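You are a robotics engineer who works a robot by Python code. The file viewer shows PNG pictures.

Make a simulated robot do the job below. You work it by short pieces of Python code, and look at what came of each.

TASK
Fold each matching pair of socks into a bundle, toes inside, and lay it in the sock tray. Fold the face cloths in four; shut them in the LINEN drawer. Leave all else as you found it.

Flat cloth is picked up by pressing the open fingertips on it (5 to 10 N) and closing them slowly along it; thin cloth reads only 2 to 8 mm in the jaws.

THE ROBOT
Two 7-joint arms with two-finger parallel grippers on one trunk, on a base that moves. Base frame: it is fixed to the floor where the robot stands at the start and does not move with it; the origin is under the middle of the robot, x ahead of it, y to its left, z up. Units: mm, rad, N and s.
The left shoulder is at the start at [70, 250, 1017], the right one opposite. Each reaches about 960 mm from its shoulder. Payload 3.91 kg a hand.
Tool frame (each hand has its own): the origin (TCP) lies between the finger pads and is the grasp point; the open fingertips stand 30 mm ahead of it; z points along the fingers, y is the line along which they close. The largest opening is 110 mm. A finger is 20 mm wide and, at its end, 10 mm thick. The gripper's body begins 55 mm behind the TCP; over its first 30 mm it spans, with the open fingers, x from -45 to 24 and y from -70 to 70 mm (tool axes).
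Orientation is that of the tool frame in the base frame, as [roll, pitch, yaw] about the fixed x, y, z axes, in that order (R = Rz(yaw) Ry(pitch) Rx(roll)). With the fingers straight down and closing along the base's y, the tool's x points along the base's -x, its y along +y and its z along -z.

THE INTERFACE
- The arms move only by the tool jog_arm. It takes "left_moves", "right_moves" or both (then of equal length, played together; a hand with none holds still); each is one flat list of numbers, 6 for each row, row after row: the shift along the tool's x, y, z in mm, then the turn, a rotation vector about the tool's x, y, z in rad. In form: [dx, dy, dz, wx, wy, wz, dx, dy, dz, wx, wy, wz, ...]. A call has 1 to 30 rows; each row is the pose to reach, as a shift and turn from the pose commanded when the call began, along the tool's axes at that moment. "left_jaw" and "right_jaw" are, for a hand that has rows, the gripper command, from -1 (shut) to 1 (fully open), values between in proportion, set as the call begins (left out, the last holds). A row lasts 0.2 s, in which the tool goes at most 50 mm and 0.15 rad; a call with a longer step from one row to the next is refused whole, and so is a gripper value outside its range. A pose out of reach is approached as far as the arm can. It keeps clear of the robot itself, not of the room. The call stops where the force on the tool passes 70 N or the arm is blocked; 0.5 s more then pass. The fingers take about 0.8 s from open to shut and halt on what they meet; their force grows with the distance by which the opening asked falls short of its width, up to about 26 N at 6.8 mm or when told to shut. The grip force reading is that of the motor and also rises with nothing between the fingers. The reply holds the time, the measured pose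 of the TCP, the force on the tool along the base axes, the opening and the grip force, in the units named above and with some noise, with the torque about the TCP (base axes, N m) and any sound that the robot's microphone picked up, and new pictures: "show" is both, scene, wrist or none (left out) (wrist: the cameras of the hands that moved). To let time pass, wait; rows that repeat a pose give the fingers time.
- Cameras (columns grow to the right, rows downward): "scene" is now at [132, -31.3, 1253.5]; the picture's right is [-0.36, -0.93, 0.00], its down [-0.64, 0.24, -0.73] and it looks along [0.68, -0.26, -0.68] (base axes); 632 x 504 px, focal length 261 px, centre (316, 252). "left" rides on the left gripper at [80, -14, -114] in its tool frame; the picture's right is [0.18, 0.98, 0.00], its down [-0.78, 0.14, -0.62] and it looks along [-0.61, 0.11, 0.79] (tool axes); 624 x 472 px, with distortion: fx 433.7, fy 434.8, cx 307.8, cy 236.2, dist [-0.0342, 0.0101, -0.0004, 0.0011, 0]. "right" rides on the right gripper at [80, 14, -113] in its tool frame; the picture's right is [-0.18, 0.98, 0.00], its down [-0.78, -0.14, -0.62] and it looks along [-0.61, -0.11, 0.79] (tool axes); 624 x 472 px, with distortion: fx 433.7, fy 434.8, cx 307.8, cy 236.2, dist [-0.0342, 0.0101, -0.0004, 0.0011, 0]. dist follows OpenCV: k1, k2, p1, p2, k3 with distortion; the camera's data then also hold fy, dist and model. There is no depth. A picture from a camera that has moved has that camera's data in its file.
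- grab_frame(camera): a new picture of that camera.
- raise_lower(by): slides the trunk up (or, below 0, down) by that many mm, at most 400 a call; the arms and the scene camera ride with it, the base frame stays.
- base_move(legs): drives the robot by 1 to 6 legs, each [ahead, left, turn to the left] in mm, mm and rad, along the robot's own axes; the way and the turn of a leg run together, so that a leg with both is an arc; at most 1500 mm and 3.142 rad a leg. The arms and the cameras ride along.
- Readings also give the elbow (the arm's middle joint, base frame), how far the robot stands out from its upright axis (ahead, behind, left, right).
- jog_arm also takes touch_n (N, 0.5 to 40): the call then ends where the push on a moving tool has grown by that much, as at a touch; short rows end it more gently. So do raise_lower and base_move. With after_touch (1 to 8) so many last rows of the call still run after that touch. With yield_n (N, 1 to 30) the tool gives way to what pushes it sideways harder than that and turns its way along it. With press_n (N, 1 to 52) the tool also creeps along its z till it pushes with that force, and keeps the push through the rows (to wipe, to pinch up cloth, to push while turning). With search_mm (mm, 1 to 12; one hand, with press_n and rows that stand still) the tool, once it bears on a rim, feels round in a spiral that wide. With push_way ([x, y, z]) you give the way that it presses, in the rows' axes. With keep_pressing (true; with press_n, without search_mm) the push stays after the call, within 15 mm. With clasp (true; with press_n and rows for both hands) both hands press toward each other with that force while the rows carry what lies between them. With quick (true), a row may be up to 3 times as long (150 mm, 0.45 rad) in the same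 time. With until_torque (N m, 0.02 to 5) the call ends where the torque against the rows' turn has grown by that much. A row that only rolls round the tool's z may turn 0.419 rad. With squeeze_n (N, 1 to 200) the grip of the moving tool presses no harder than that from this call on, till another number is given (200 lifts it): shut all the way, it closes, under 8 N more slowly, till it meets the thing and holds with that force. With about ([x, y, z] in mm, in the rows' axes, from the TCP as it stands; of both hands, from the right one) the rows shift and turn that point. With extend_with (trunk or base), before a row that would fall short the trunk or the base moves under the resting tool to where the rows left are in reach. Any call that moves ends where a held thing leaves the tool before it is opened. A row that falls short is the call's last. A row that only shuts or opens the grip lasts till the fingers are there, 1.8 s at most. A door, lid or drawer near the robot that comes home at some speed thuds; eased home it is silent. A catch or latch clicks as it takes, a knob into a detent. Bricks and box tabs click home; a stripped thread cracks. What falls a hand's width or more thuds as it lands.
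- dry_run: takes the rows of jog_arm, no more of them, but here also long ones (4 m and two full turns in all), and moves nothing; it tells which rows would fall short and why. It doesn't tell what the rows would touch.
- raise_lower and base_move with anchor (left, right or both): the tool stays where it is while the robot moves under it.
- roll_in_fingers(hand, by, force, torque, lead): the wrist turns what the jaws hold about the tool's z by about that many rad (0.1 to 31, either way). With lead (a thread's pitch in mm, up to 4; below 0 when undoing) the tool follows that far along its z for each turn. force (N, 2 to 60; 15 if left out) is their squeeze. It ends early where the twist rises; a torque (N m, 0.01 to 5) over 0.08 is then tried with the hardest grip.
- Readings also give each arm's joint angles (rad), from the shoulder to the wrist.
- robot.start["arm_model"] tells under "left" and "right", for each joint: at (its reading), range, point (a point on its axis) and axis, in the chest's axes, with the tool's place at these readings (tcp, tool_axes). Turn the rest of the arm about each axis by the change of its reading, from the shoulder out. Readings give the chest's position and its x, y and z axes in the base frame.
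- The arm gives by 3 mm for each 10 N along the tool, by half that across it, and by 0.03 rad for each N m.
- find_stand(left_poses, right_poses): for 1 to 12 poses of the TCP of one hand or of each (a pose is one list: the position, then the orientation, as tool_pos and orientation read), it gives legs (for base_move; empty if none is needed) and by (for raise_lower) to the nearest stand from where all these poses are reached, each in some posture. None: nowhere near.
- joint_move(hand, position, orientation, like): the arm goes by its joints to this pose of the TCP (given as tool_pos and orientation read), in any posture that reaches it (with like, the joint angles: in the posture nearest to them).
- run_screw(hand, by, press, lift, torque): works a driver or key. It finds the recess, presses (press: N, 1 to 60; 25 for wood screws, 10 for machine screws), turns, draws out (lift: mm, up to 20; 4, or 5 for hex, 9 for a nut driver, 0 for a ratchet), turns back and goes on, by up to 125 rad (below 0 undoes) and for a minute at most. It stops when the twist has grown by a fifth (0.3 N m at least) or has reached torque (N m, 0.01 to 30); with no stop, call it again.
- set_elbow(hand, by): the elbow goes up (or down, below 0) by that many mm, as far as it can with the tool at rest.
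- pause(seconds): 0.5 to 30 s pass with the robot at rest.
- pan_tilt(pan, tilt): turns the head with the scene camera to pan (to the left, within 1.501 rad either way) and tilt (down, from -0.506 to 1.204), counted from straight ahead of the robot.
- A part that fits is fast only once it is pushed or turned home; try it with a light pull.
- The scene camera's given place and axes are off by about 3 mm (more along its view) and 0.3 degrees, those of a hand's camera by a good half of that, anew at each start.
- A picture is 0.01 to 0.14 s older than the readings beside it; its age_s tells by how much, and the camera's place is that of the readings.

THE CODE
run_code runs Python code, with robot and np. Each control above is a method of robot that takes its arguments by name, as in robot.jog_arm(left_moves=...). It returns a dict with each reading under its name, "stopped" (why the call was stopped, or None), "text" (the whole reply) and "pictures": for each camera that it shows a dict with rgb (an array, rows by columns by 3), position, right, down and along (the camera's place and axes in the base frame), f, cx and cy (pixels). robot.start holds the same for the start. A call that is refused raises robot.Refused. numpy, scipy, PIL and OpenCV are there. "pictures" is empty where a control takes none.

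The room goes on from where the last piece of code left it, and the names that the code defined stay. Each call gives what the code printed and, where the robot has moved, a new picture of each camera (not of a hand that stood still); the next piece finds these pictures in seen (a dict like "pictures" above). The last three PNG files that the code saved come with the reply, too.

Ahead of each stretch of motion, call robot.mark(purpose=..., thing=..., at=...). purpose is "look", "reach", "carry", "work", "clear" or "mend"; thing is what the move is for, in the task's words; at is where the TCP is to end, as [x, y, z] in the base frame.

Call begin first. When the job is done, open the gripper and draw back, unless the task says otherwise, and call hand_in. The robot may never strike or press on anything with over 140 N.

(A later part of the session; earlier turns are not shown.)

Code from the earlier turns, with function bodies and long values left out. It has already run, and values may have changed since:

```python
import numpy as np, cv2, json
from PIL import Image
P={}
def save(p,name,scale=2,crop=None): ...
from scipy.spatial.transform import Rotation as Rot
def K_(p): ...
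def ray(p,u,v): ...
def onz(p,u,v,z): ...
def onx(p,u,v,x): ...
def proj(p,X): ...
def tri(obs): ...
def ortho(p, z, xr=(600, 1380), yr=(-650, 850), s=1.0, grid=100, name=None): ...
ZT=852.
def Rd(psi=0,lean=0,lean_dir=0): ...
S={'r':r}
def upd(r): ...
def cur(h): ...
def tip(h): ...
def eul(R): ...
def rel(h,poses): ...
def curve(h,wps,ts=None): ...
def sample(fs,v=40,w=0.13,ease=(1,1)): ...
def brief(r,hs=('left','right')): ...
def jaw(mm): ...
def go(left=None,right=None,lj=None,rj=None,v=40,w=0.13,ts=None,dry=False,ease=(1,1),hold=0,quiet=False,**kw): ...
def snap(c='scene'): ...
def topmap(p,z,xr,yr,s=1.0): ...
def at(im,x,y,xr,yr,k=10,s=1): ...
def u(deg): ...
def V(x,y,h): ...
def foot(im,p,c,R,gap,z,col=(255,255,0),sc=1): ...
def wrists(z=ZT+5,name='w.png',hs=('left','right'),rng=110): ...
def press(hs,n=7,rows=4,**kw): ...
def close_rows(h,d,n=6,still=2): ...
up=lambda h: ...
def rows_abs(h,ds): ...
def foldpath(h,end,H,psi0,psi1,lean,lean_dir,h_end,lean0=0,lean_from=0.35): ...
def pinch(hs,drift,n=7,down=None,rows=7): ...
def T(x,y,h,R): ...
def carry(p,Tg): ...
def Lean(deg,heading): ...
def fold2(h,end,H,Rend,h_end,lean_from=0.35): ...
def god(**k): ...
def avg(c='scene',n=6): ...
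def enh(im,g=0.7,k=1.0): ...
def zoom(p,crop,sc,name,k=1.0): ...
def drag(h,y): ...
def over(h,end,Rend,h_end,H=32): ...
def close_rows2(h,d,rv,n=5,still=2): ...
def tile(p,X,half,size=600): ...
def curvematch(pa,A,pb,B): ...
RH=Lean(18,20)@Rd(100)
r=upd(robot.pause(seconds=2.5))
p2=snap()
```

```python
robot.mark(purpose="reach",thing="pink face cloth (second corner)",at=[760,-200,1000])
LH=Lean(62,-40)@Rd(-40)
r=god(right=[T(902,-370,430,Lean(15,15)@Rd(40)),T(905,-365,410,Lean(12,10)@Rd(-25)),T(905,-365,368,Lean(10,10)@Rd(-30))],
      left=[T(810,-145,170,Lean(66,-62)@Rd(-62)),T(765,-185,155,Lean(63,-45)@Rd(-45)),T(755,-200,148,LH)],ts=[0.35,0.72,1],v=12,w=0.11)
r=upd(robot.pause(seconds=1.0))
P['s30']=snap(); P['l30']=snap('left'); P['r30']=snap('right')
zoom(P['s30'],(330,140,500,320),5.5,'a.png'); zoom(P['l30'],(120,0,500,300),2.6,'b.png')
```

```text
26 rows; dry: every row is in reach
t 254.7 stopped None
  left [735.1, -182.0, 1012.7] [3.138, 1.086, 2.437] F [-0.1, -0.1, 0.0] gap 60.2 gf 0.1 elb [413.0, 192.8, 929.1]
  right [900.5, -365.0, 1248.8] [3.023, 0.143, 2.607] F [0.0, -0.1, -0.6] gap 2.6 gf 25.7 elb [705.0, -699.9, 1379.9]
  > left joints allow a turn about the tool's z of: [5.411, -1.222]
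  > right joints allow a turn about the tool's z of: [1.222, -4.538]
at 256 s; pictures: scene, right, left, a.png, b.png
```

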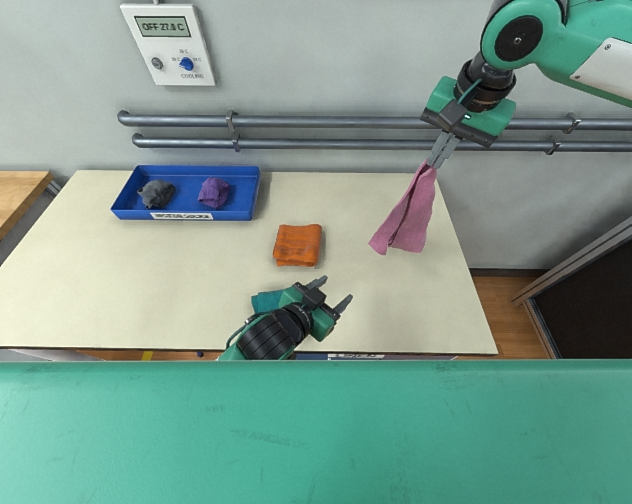

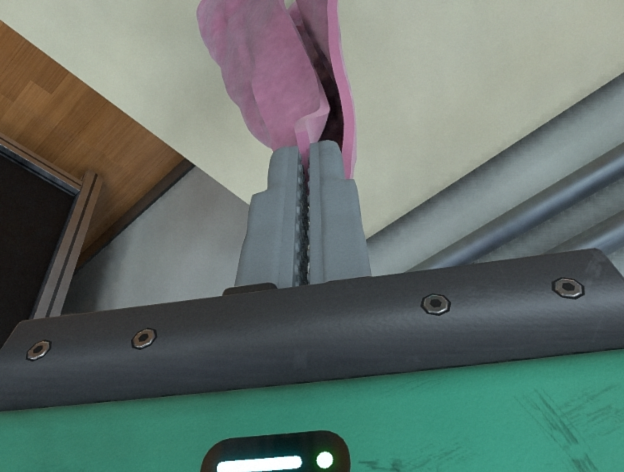

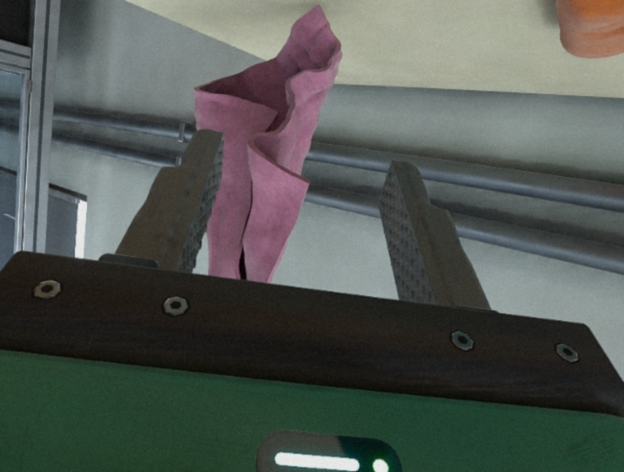

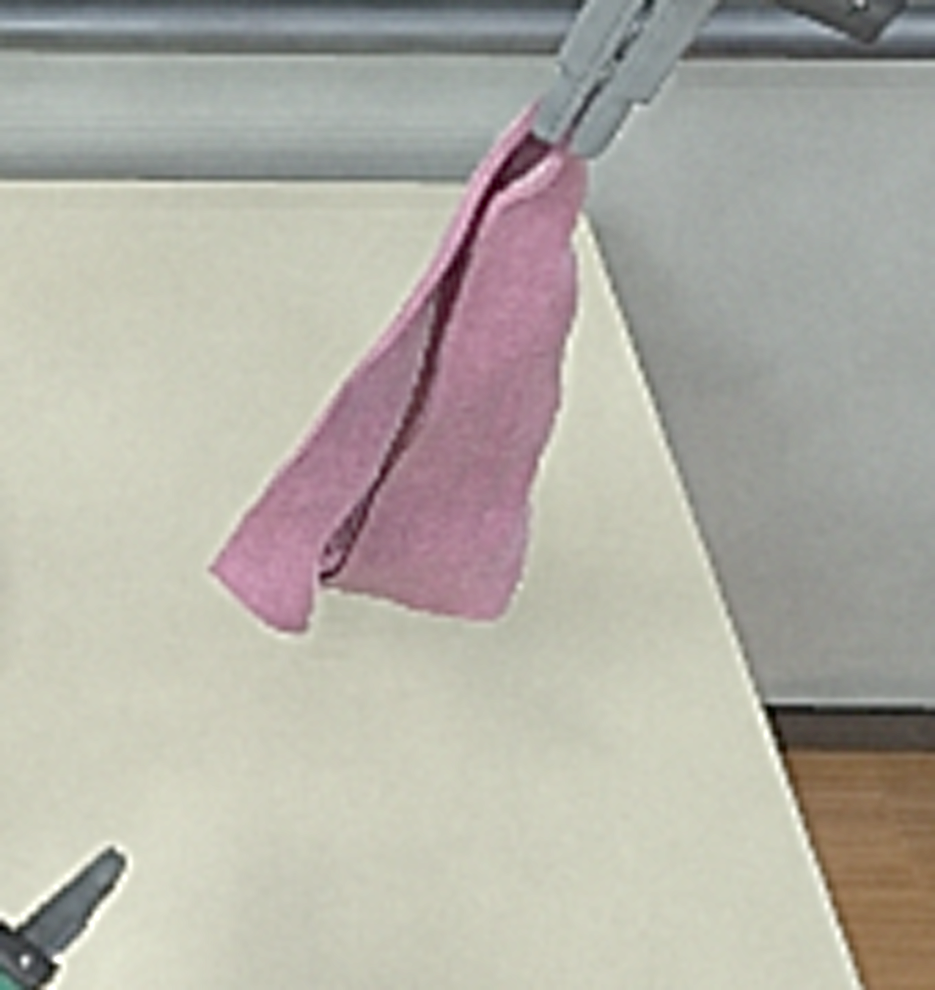

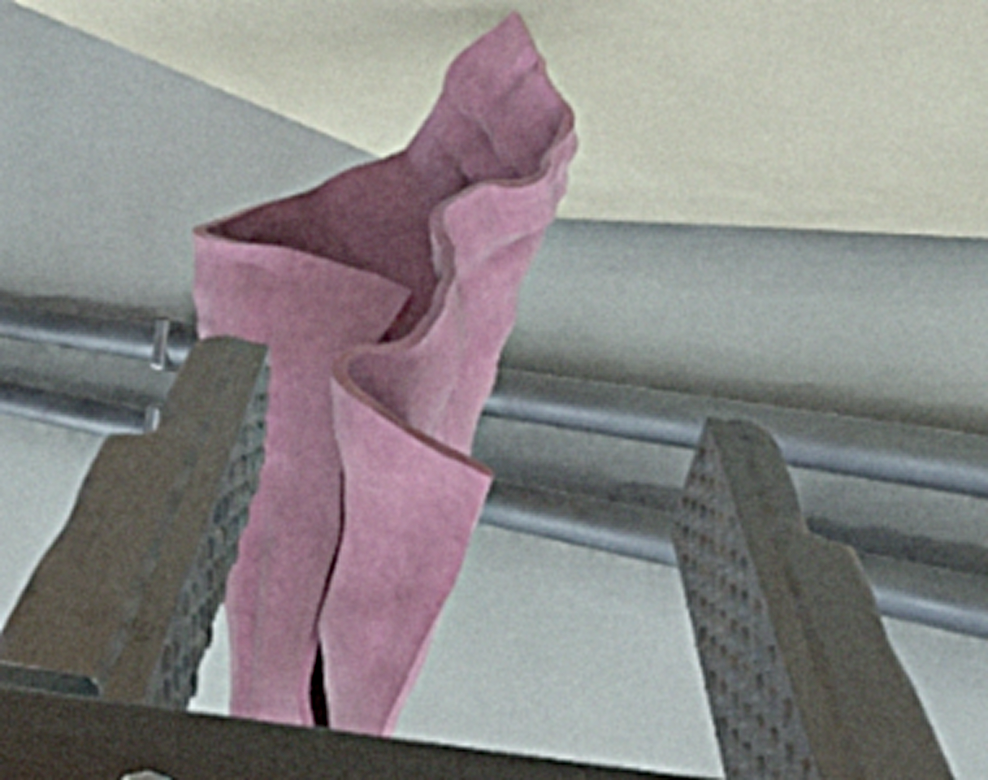

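```python
print('N',tri([(P['l30'],309.5,182),(P['s30'],368.2,243.6)]))
print('bend',tri([(P['l30'],248,145),(P['s30'],385.5,254.3)]))
print('F',tri([(P['l30'],277.5,111.5),(P['s30'],388.5,245.8)]))
print('edge'); curvematch(P['l30'],[(298,215),(285,245),(270,280)],P['s30'],[(368.2,243.6),(378,230),(392,212),(405,197),(414,178)])
print('bottom',onz(P['l30'],319,5,853))
ims=[snap('left') for _ in range(4)]
Image.fromarray(np.hstack([q['rgb'][0:290,180:360] for q in ims])).save('a.png')
am=robot.start['arm_model']['left']; print(S['r']['left_joint angles'])
```

```text
N (array([ 871.5, -277. , 1009.8]), [0.7, 0.7])
bend (array([ 852.5, -321.2,  991.3]), [0.9, 0.9])
F (array([ 901.7, -341.7,  960. ]), [0.4, 0.4])
edge
   (298, 215) (array([ 914.2, -313.8, 1040.8]), [0.0, 0.0])
   (285, 245) (array([ 925.1, -330.7, 1071.5]), [0.0, 0.0])
   (270, 280) (array([ 914.7, -333.5, 1103.4]), [0.0, 0.0])
bottom [ 964.7 -363.1  853. ]
[-0.089, 0.283, -0.88, 2.391, -0.136, -1.051, 0.251]
at 256 s; pictures: a.png
```

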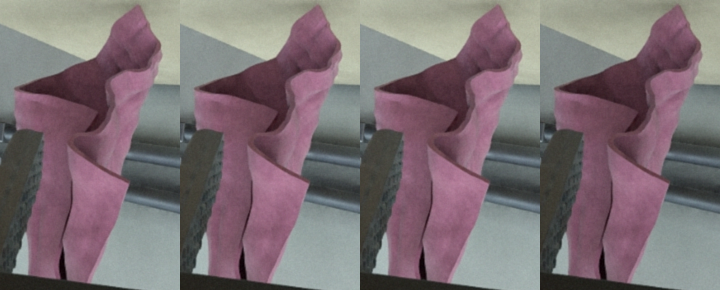

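```python
LG=Lean(75,-78)@Rd(-78)
robot.mark(purpose="reach",thing="pink face cloth (second corner)",at=list(T(877,-303,160,LG)[0]))
r=god(left=[T(835,-205,172,Lean(70,-65)@Rd(-65)),T(866,-255,171,LG),T(877,-303,160,LG)],v=24,w=0.12)
P['l31']=snap('left'); zoom(P['l31'],(120,0,500,300),2.6,'a.png'); zoom(snap(),(300,140,470,320),5,'b.png')
```

```text
12 rows; dry: every row is in reach
t 258.4 stopped None
  left [870.8, -274.9, 1019.6] [3.14, 1.309, 1.782] F [-0.5, 0.3, 0.2] gap 60.2 gf 0.0 elb [674.0, 239.7, 1027.8]
  > left joints allow a turn about the tool's z of: [5.76, -3.84]
at 258 s; pictures: scene, left, a.png, b.png
```

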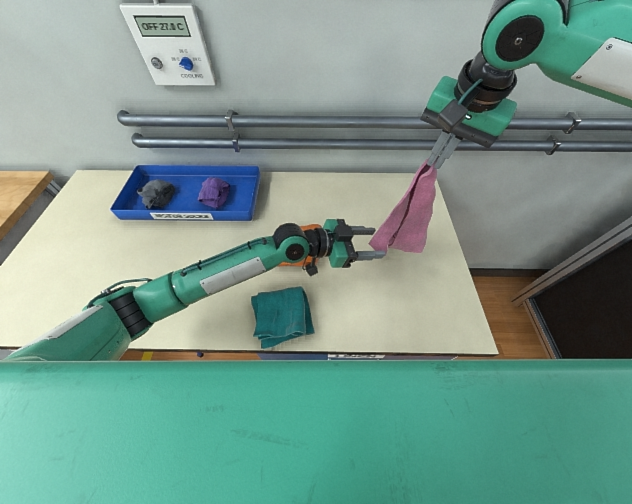

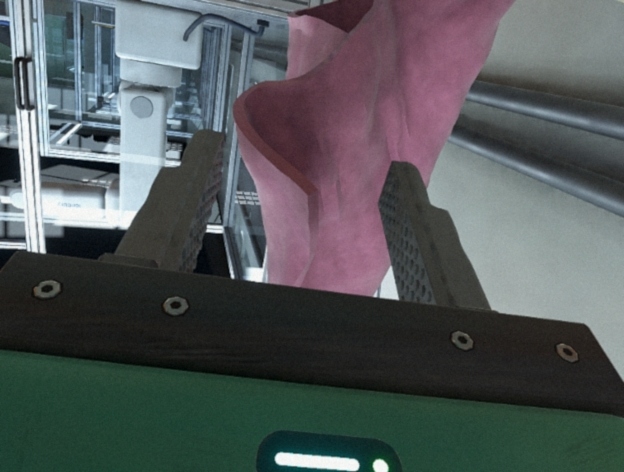

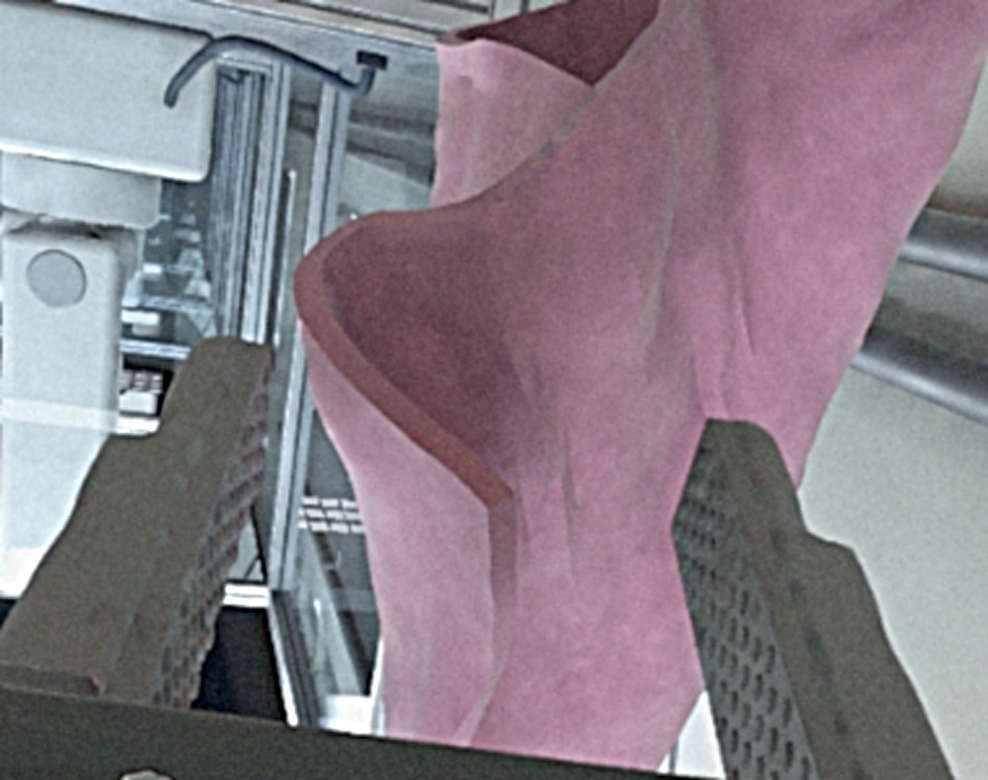

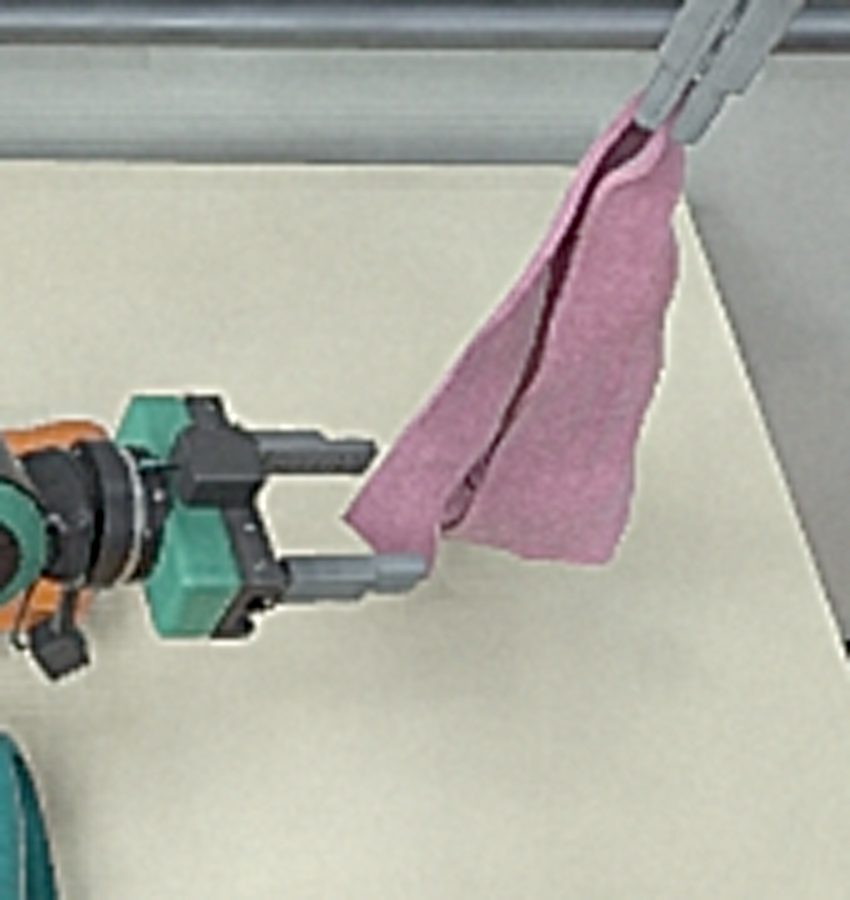

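```python
r=upd(robot.jog_arm(left_moves=[0.]*6*4,left_jaw=-1,squeeze_n=200)); brief(r,('left',))
save(snap('left'),'a.png',1)
tl=tip('left');tr=tip('right');Ql=cur('left')[1]
c0=(tl+tr)/2; v0=tr-tl; c1=np.array([915,-335,ZT+315.]); v1=np.array([236.,0,0])
def vec(s):
    a=v0/np.linalg.norm(v0); b=v1/np.linalg.norm(v1); om=np.arccos(a@b)
    return (np.sin((1-s)*om)*a+np.sin(s*om)*b)/np.sin(om)*((1-s)*np.linalg.norm(v0)+s*np.linalg.norm(v1))
def cen(s): return c0+(c1-c0)*s+up(35*np.sin(np.pi*s))
def mk(lnL):
    def fl(s):
        R=Lean(75+(lnL-75)*s,-78*(1-s))@Rd(-78*(1-s)); return cen(s)-vec(s)/2-30*R[:,2],R
    def fr(s):
        R=Lean(10*(1-s),10)@Rd(-30+210*s); return cen(s)+vec(s)/2-30*R[:,2],R
    return fl,fr
for ln in (35,22):
    fl,fr=mk(ln); d=go(left=fl,right=fr,v=25,w=0.14,dry=True)
```

```text
t 260.0 stopped None
  left [871.5, -274.1, 1020.1] [-3.129, 1.314, 1.796] F [-0.4, 0.0, 0.2] gap 2.9 gf 25.9 elb [674.0, 241.0, 1029.0]
  > left_mean force: [-0.43, 0.11, 0.24]
  > right_mean force: [-0.1, -0.33, -0.59]
  > left joints allow a turn about the tool's z of: [5.76, -3.84]
29 rows; dry: right hand would fall short: row 24, 25, 26, 27, 28, 29 (row 24: joint 3, 7 at its end (1 is at the shoulder); short by 2.0 mm and 1.292 rad; another posture of the arm reaches the last pose; with extend_with the robot looks for a place from which the rows are in reach)
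29 rows; dry: right hand would fall short: row 24, 25, 26, 27, 28, 29 (row 24: joint 3, 7 at its end (1 is at the shoulder); short by 2.0 mm and 1.292 rad; another posture of the arm reaches the last pose; with extend_with the robot looks for a place from which the rows are in reach)
at 260 s; pictures: scene, left, a.png
```

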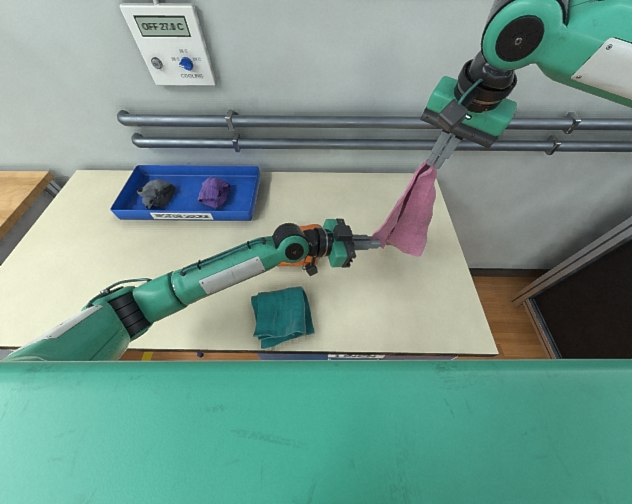

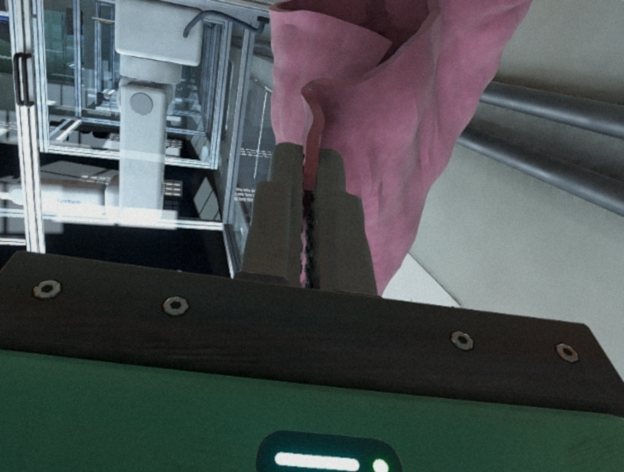

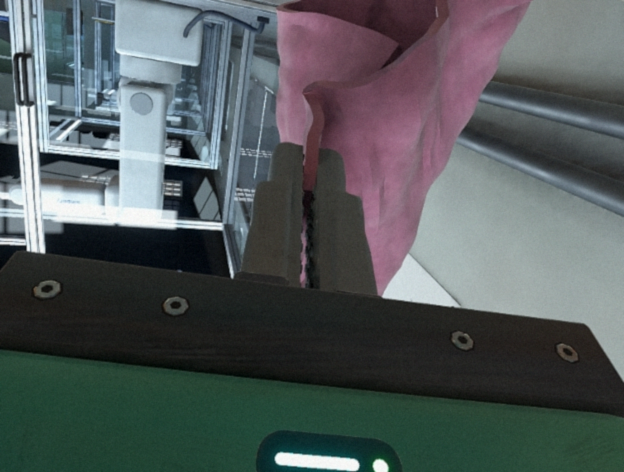

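```python
def rel(h,poses):
    p0,Q=cur(h); out=[]; prev=np.zeros(3)
    for p,R in poses:
        rv=Rot.from_matrix(Q.T@R).as_rotvec(); n=np.linalg.norm(rv)
        if n>1.5:
            alt=rv*(1-2*np.pi/n)
            if np.linalg.norm(alt-prev)<np.linalg.norm(rv-prev): rv=alt
        prev=rv; out+=list(Q.T@(np.array(p)-p0))+list(rv)
    return [float(x) for x in out]
for ln in (35,22):
    fl,fr=mk(ln); d=go(left=fl,right=fr,v=25,w=0.14,dry=True)
```

```text
29 rows; dry: every row is in reach
29 rows; dry: every row is in reach
at 262 s; pictures: scene
```

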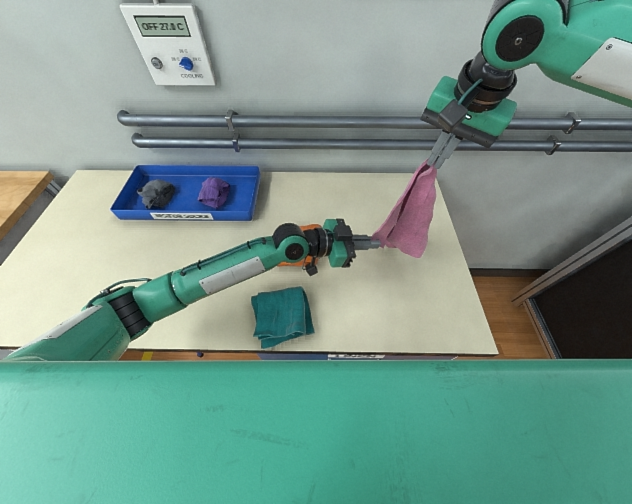

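```python
fl,fr=mk(28)
robot.mark(purpose="work",thing="pink face cloth: spread it between the hands",at=list(fl(1)[0]))
r=go(left=fl,right=fr,v=25,w=0.14)
print(tip('left'),tip('right'))
P['s32']=snap(); zoom(P['s32'],(300,130,520,340),4.5,'a.png')
```

```text
t 271.1 stopped None
  left [782.6, -336.1, 1192.5] [3.136, 0.489, 3.136] F [0.3, -0.1, -0.2] gap 2.9 gf 26.0 elb [818.0, 9.9, 1404.1]
  right [1033.1, -335.2, 1195.1] [-3.14, 0.003, 0.003] F [0.0, -0.2, -0.3] gap 2.6 gf 26.3 elb [786.9, -609.9, 1337.9]
  > left joints allow a turn about the tool's z of: [4.887, -1.047]
  > right joints allow a turn about the tool's z of: [5.236, -0.698]
[ 796.7 -336.  1166. ] [1033.  -335.2 1165.1]
at 271 s; pictures: scene, right, left, a.png
```

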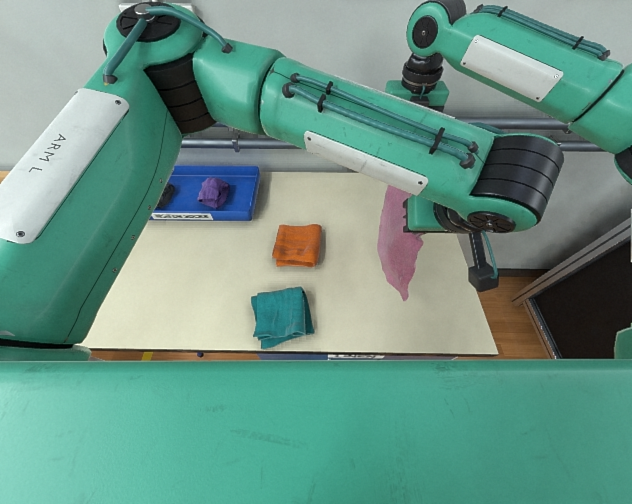

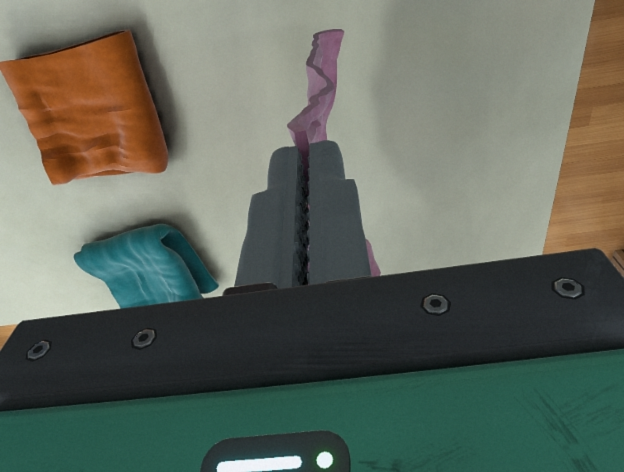

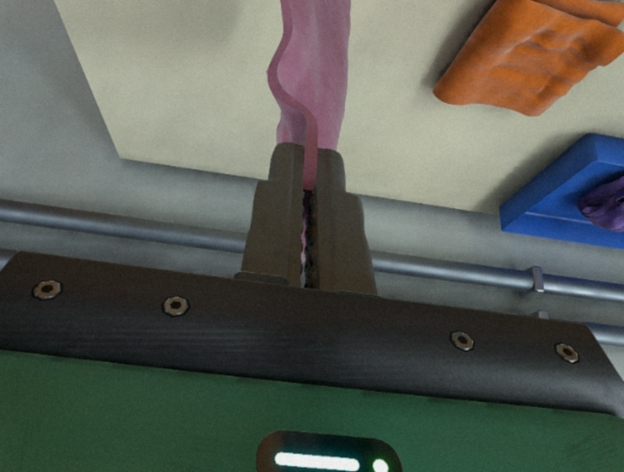

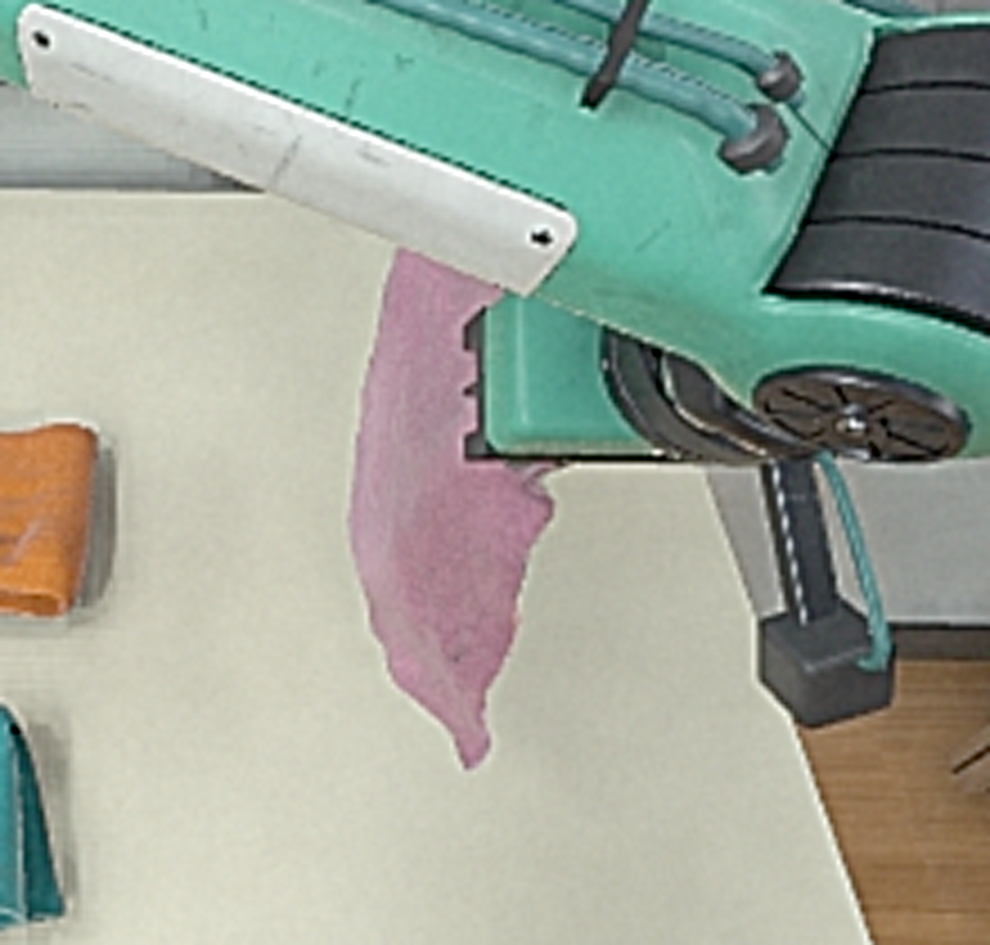

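```python
prof=[(-300,300),(-278,262),(-330,205),(-410,145),(-478,100)]
lns=[27,25,22,19,16]
L=[T(795,y,h,Lean(l,0)@Rd(0)) for (y,h),l in zip(prof,lns)]; Rr=[T(1035,y,h,Rd(180)) for y,h in prof]
prof[0]=(-280,298); prof[1]=(-282,258)
L=[T(795,y,h,Lean(l,0)@Rd(0)) for (y,h),l in zip(prof,lns)]; Rr=[T(1035,y,h,Rd(180)) for y,h in prof]
robot.mark(purpose="work",thing="pink face cloth: lay it flat",at=list(L[-1][0]))
r=god(left=L,right=Rr,v=18)
P['s33']=avg(n=3); ortho(P['s33'],855,xr=(700,1120),yr=(-620,-140),s=2,grid=50,name='a.png'); wrists(z=ZT+3,rng=220)
```

```text
23 rows; dry: left hand would fall short: row 19, 20, 21, 22, 23 (row 19: the arm would meet the robot's body; short by 3.0 mm and 0.0 rad; no clear posture reaches the last pose from here; it does with the base -71.0 mm ahead and -71.0 to the left; it does with the tool turned by [-0.244, 0.0, -0.07] rad about the base axes; with extend_with the robot looks for a place from which the rows are in reach)
NOT MOVED
at 272 s; pictures: scene, a.png, w.png
```

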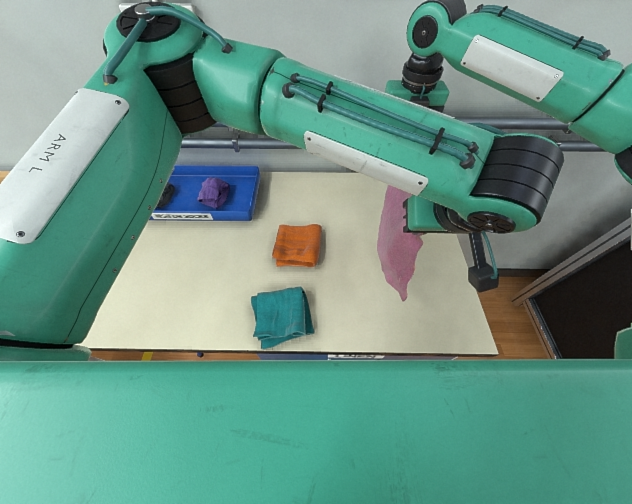

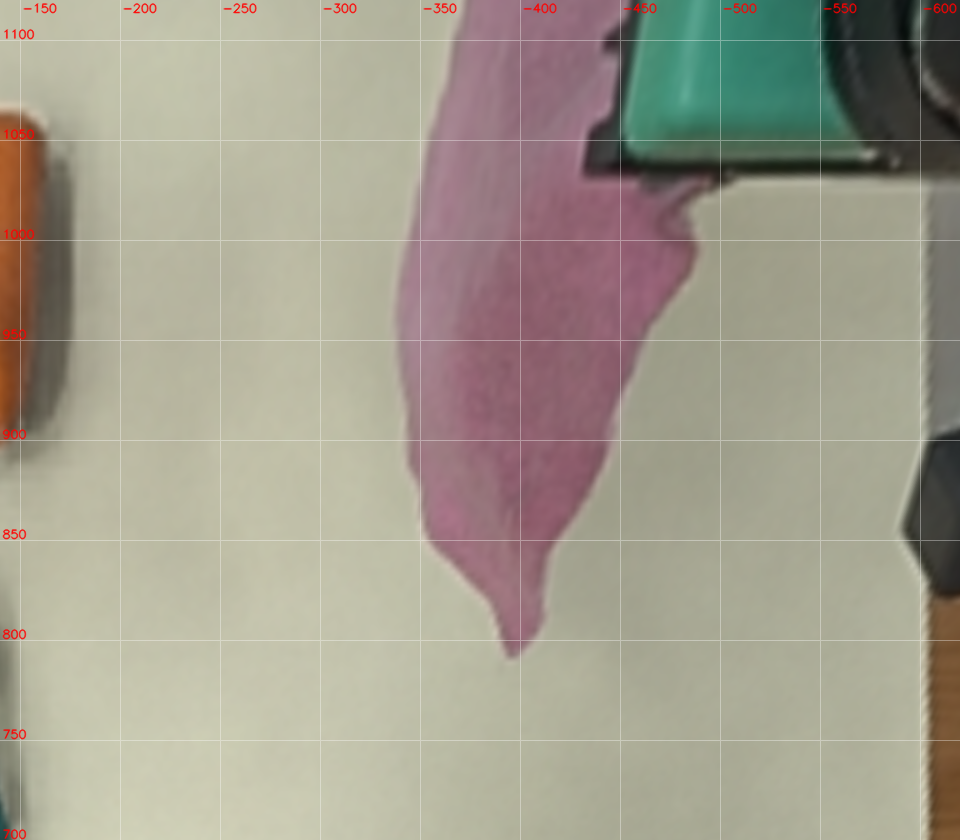

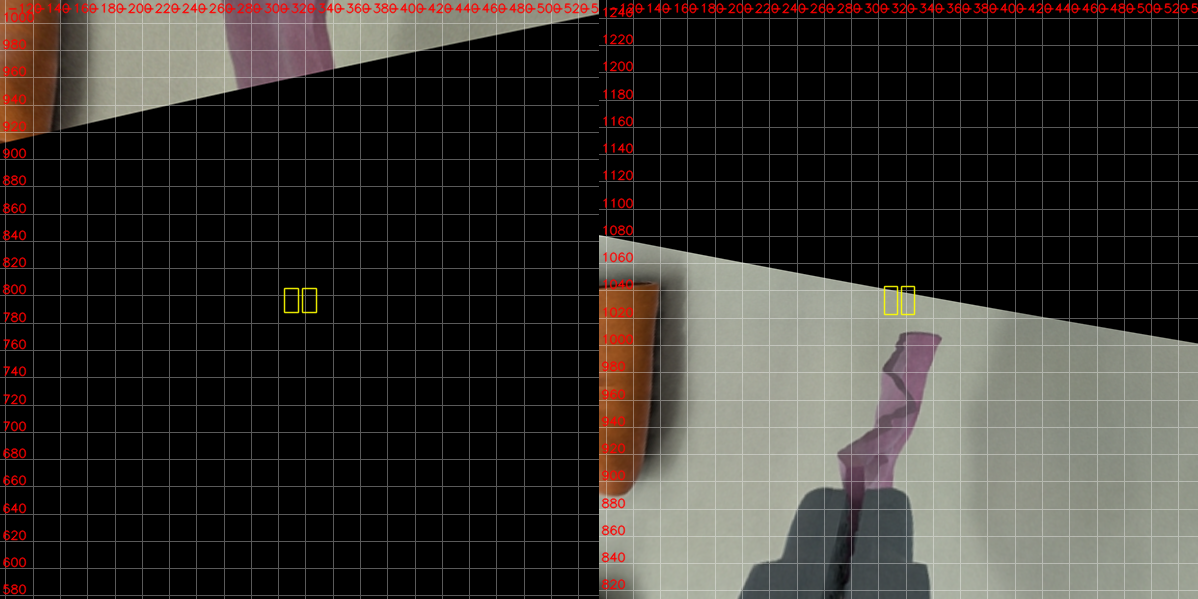

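```python
prof=[(-245,300),(-240,272),(-305,250),(-352,195),(-420,140),(-478,100)]
lns=[27,25,23,20,17,14]; sd=[3,4,8,13,18,22]
L=[T(795,y,h,Lean(s_,-90)@Lean(l,0)@Rd(0)) for (y,h),l,s_ in zip(prof,lns,sd)]; Rr=[T(1035,y,h,Rd(180)) for y,h in prof]
robot.mark(purpose="work",thing="pink face cloth: lay it flat",at=list(L[-1][0]))
r=god(left=L,right=Rr,v=18)
P['s33']=avg(n=3); ortho(P['s33'],855,xr=(700,1120),yr=(-620,-140),s=2,grid=50,name='a.png')
```

```text
27 rows; dry: every row is in reach
t 277.8 stopped None
  left [787.4, -466.9, 979.8] [-2.751, 0.23, -3.047] F [-0.1, 0.1, -0.1] gap 2.9 gf 26.0 elb [802.0, -38.0, 1224.0]
  right [1034.1, -478.3, 983.0] [3.138, 0.004, -0.002] F [-0.2, -0.3, -0.2] gap 2.6 gf 26.1 elb [729.2, -676.9, 1252.9]
  > left joints allow a turn about the tool's z of: [5.061, -1.396]
  > right joints allow a turn about the tool's z of: [5.585, -0.349]
at 278 s; pictures: scene, right, left, a.png
```

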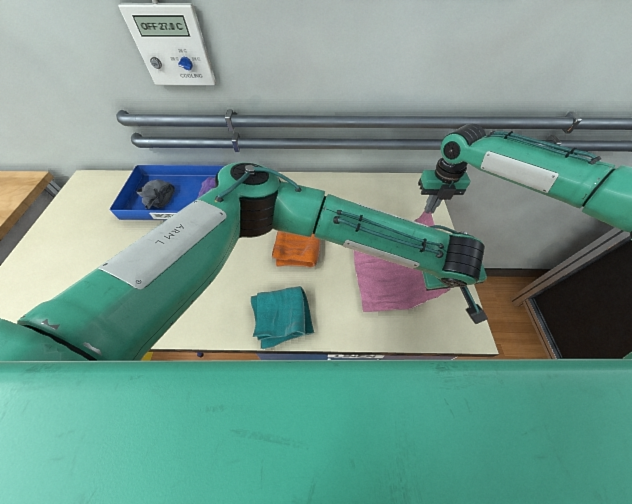

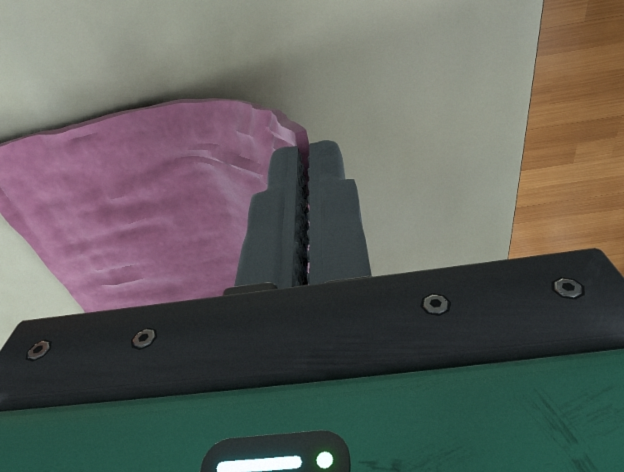

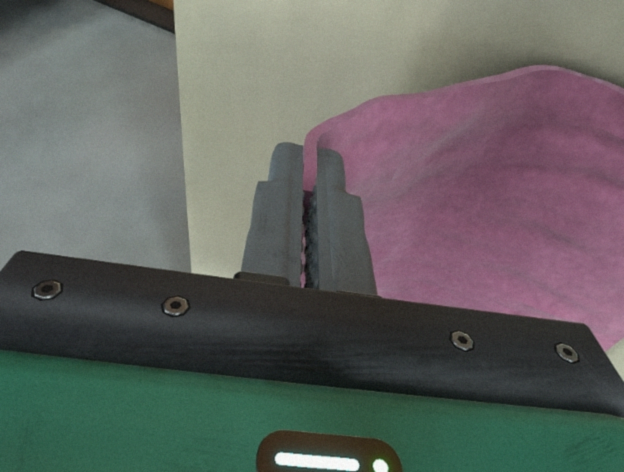

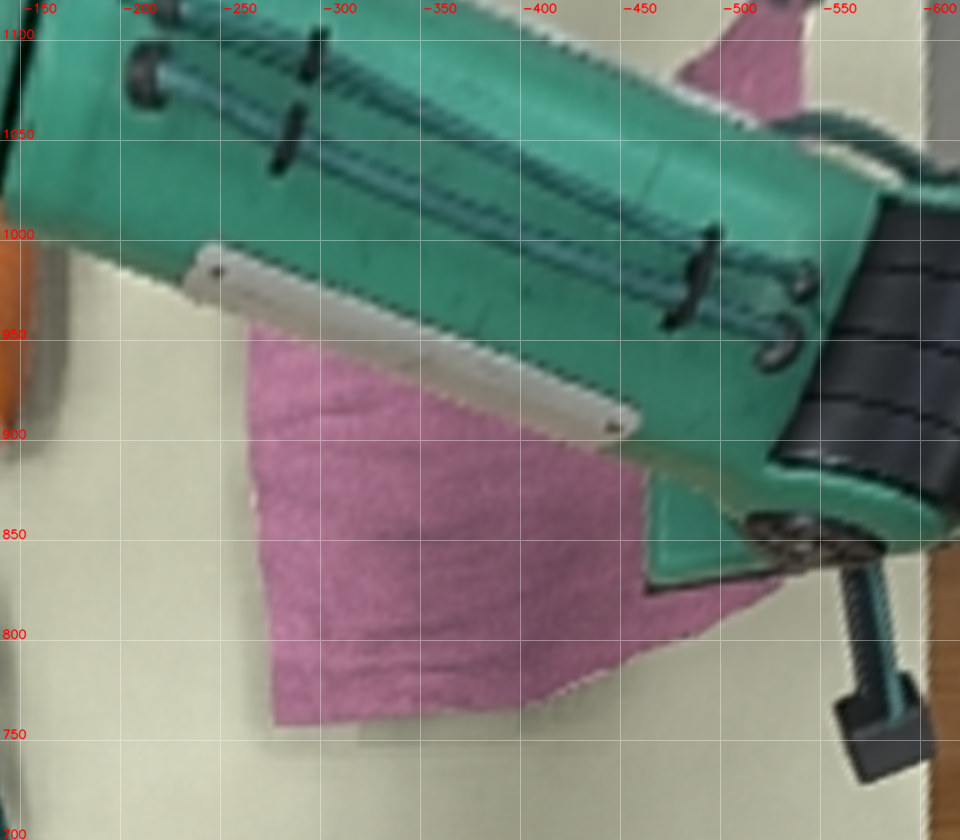

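```python
pr_=avg('right',2); pl_=avg('left',2)
A=ortho(pr_,855,xr=(740,1100),yr=(-520,-220),s=2,grid=20); B=ortho(pl_,855,xr=(740,1100),yr=(-520,-220),s=2,grid=20)
Image.fromarray(np.hstack([A,B])).save('a.png')
```

```text
at 278 s; pictures: a.png
```

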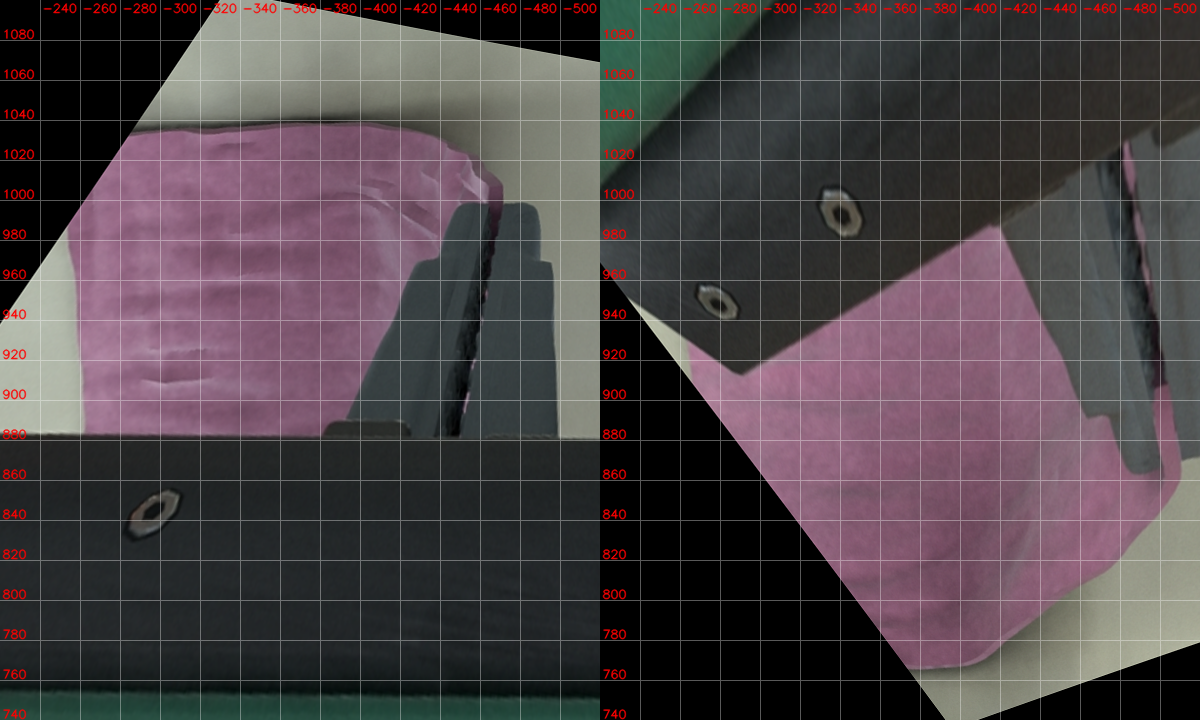

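```python
EL=Lean(40,-84)@Lean(12,6)@Rd(6); ER=Lean(40,-84)@Rd(186)
fL=over('left',(772,-302),EL,19); fR=over('right',(1009,-272),ER,18)
robot.mark(purpose="work",thing="pink face cloth: first fold",at=list(fL(1)[0]))
r=god(left=fL,right=fR,v=20)
P['s34']=avg(n=3); ortho(P['s34'],858,xr=(700,1120),yr=(-620,-140),s=2,grid=50,name='a.png')
```

```text
16 rows; dry: every row is in reach
t 282.0 stopped None
  left [764.4, -284.6, 892.6] [-2.433, 0.157, -2.904] F [-0.3, 0.0, 0.2] gap 2.9 gf 26.2 elb [777.1, 184.1, 1125.0]
  right [1008.0, -252.8, 893.4] [2.449, 0.0, 0.103] F [0.2, -0.2, -0.1] gap 2.6 gf 26.2 elb [827.9, -423.0, 1204.0]
  > left joints allow a turn about the tool's z of: [6.283, -2.094]
  > right joints allow a turn about the tool's z of: [5.411, -0.873]
at 282 s; pictures: scene, right, left, a.png
```

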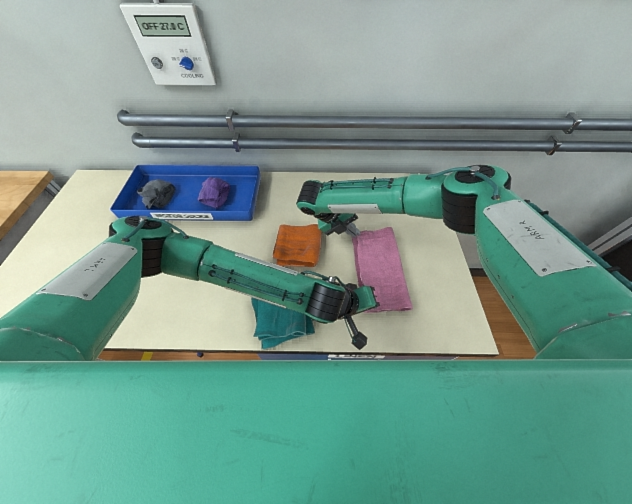

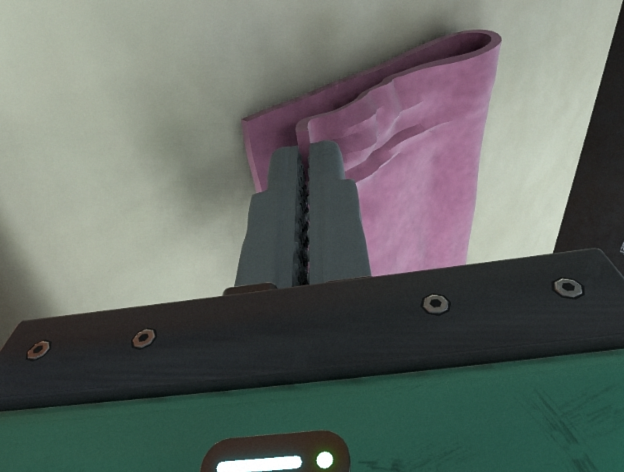

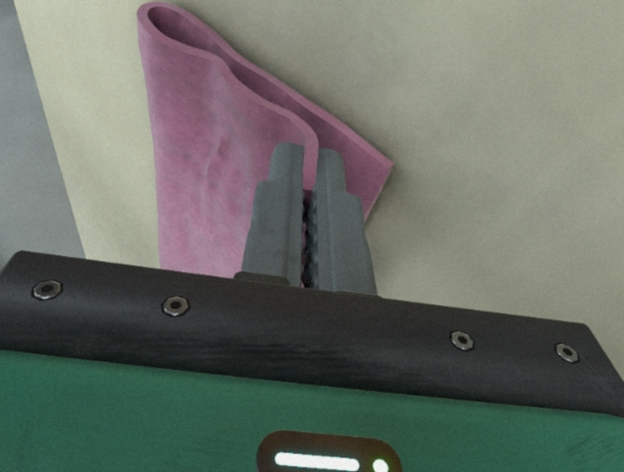

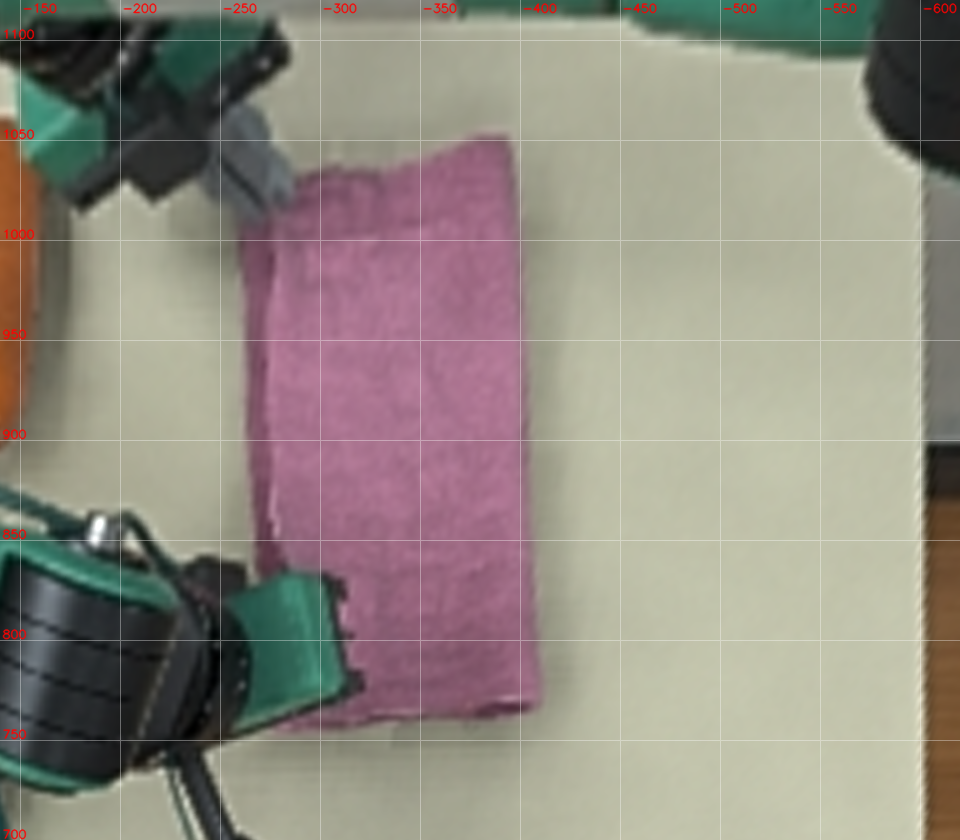

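```python
robot.mark(purpose="clear",thing="pink face cloth after the first fold",at=list(V(990,-255,75)))
tl=tip('left');tr=tip('right')
OL=Lean(5,-84)@Rd(-84); OR_=Lean(18,96)@Rd(96)
L=[T(tl[0],tl[1]+7,27,EL),T(tl[0]-2,tl[1]+28,46,Lean(34,-84)@Lean(10,6)@Rd(4)),T(tl[0]+25,tl[1]+40,90,Lean(24,-84)@Lean(6,6)@Rd(-18)),T(880,-245,90,Lean(12,-84)@Rd(-58)),T(995,-258,70,OL)]
Rr=[T(tr[0],tr[1]+7,27,ER),T(tr[0]-2,tr[1]+28,46,Lean(34,-84)@Rd(184)),T(tr[0],tr[1]+5,90,Lean(18,-84)@Rd(163)),T(1008,-350,90,Lean(6,96)@Rd(122)),T(1008,-380,75,OR_)]
r=god(left=L,right=Rr,ts=[0.06,0.16,0.36,0.72,1],v=35,w=0.14,lj=22,rj=22)
P['s35']=avg(n=3); ortho(P['s35'],858,xr=(700,1120),yr=(-620,-140),s=2,grid=50,name='a.png')
wrists(z=ZT+5,rng=110)
```

```text
17 rows; dry: every row is in reach
t 286.5 stopped None
  left [995.1, -254.4, 951.7] [-3.141, 0.09, 1.675] F [0.0, 0.2, -0.2] gap 21.8 gf 0.0 elb [835.0, 63.9, 1299.1]
  right [1008.9, -389.5, 955.6] [-3.14, 0.311, -1.466] F [-0.1, 0.0, -0.5] gap 22.4 gf 0.0 elb [717.0, -667.1, 1191.0]
  > left joints allow a turn about the tool's z of: [2.618, -3.491]
  > right joints allow a turn about the tool's z of: [4.014, -1.92]
at 287 s; pictures: scene, right, left, a.png, w.png
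```

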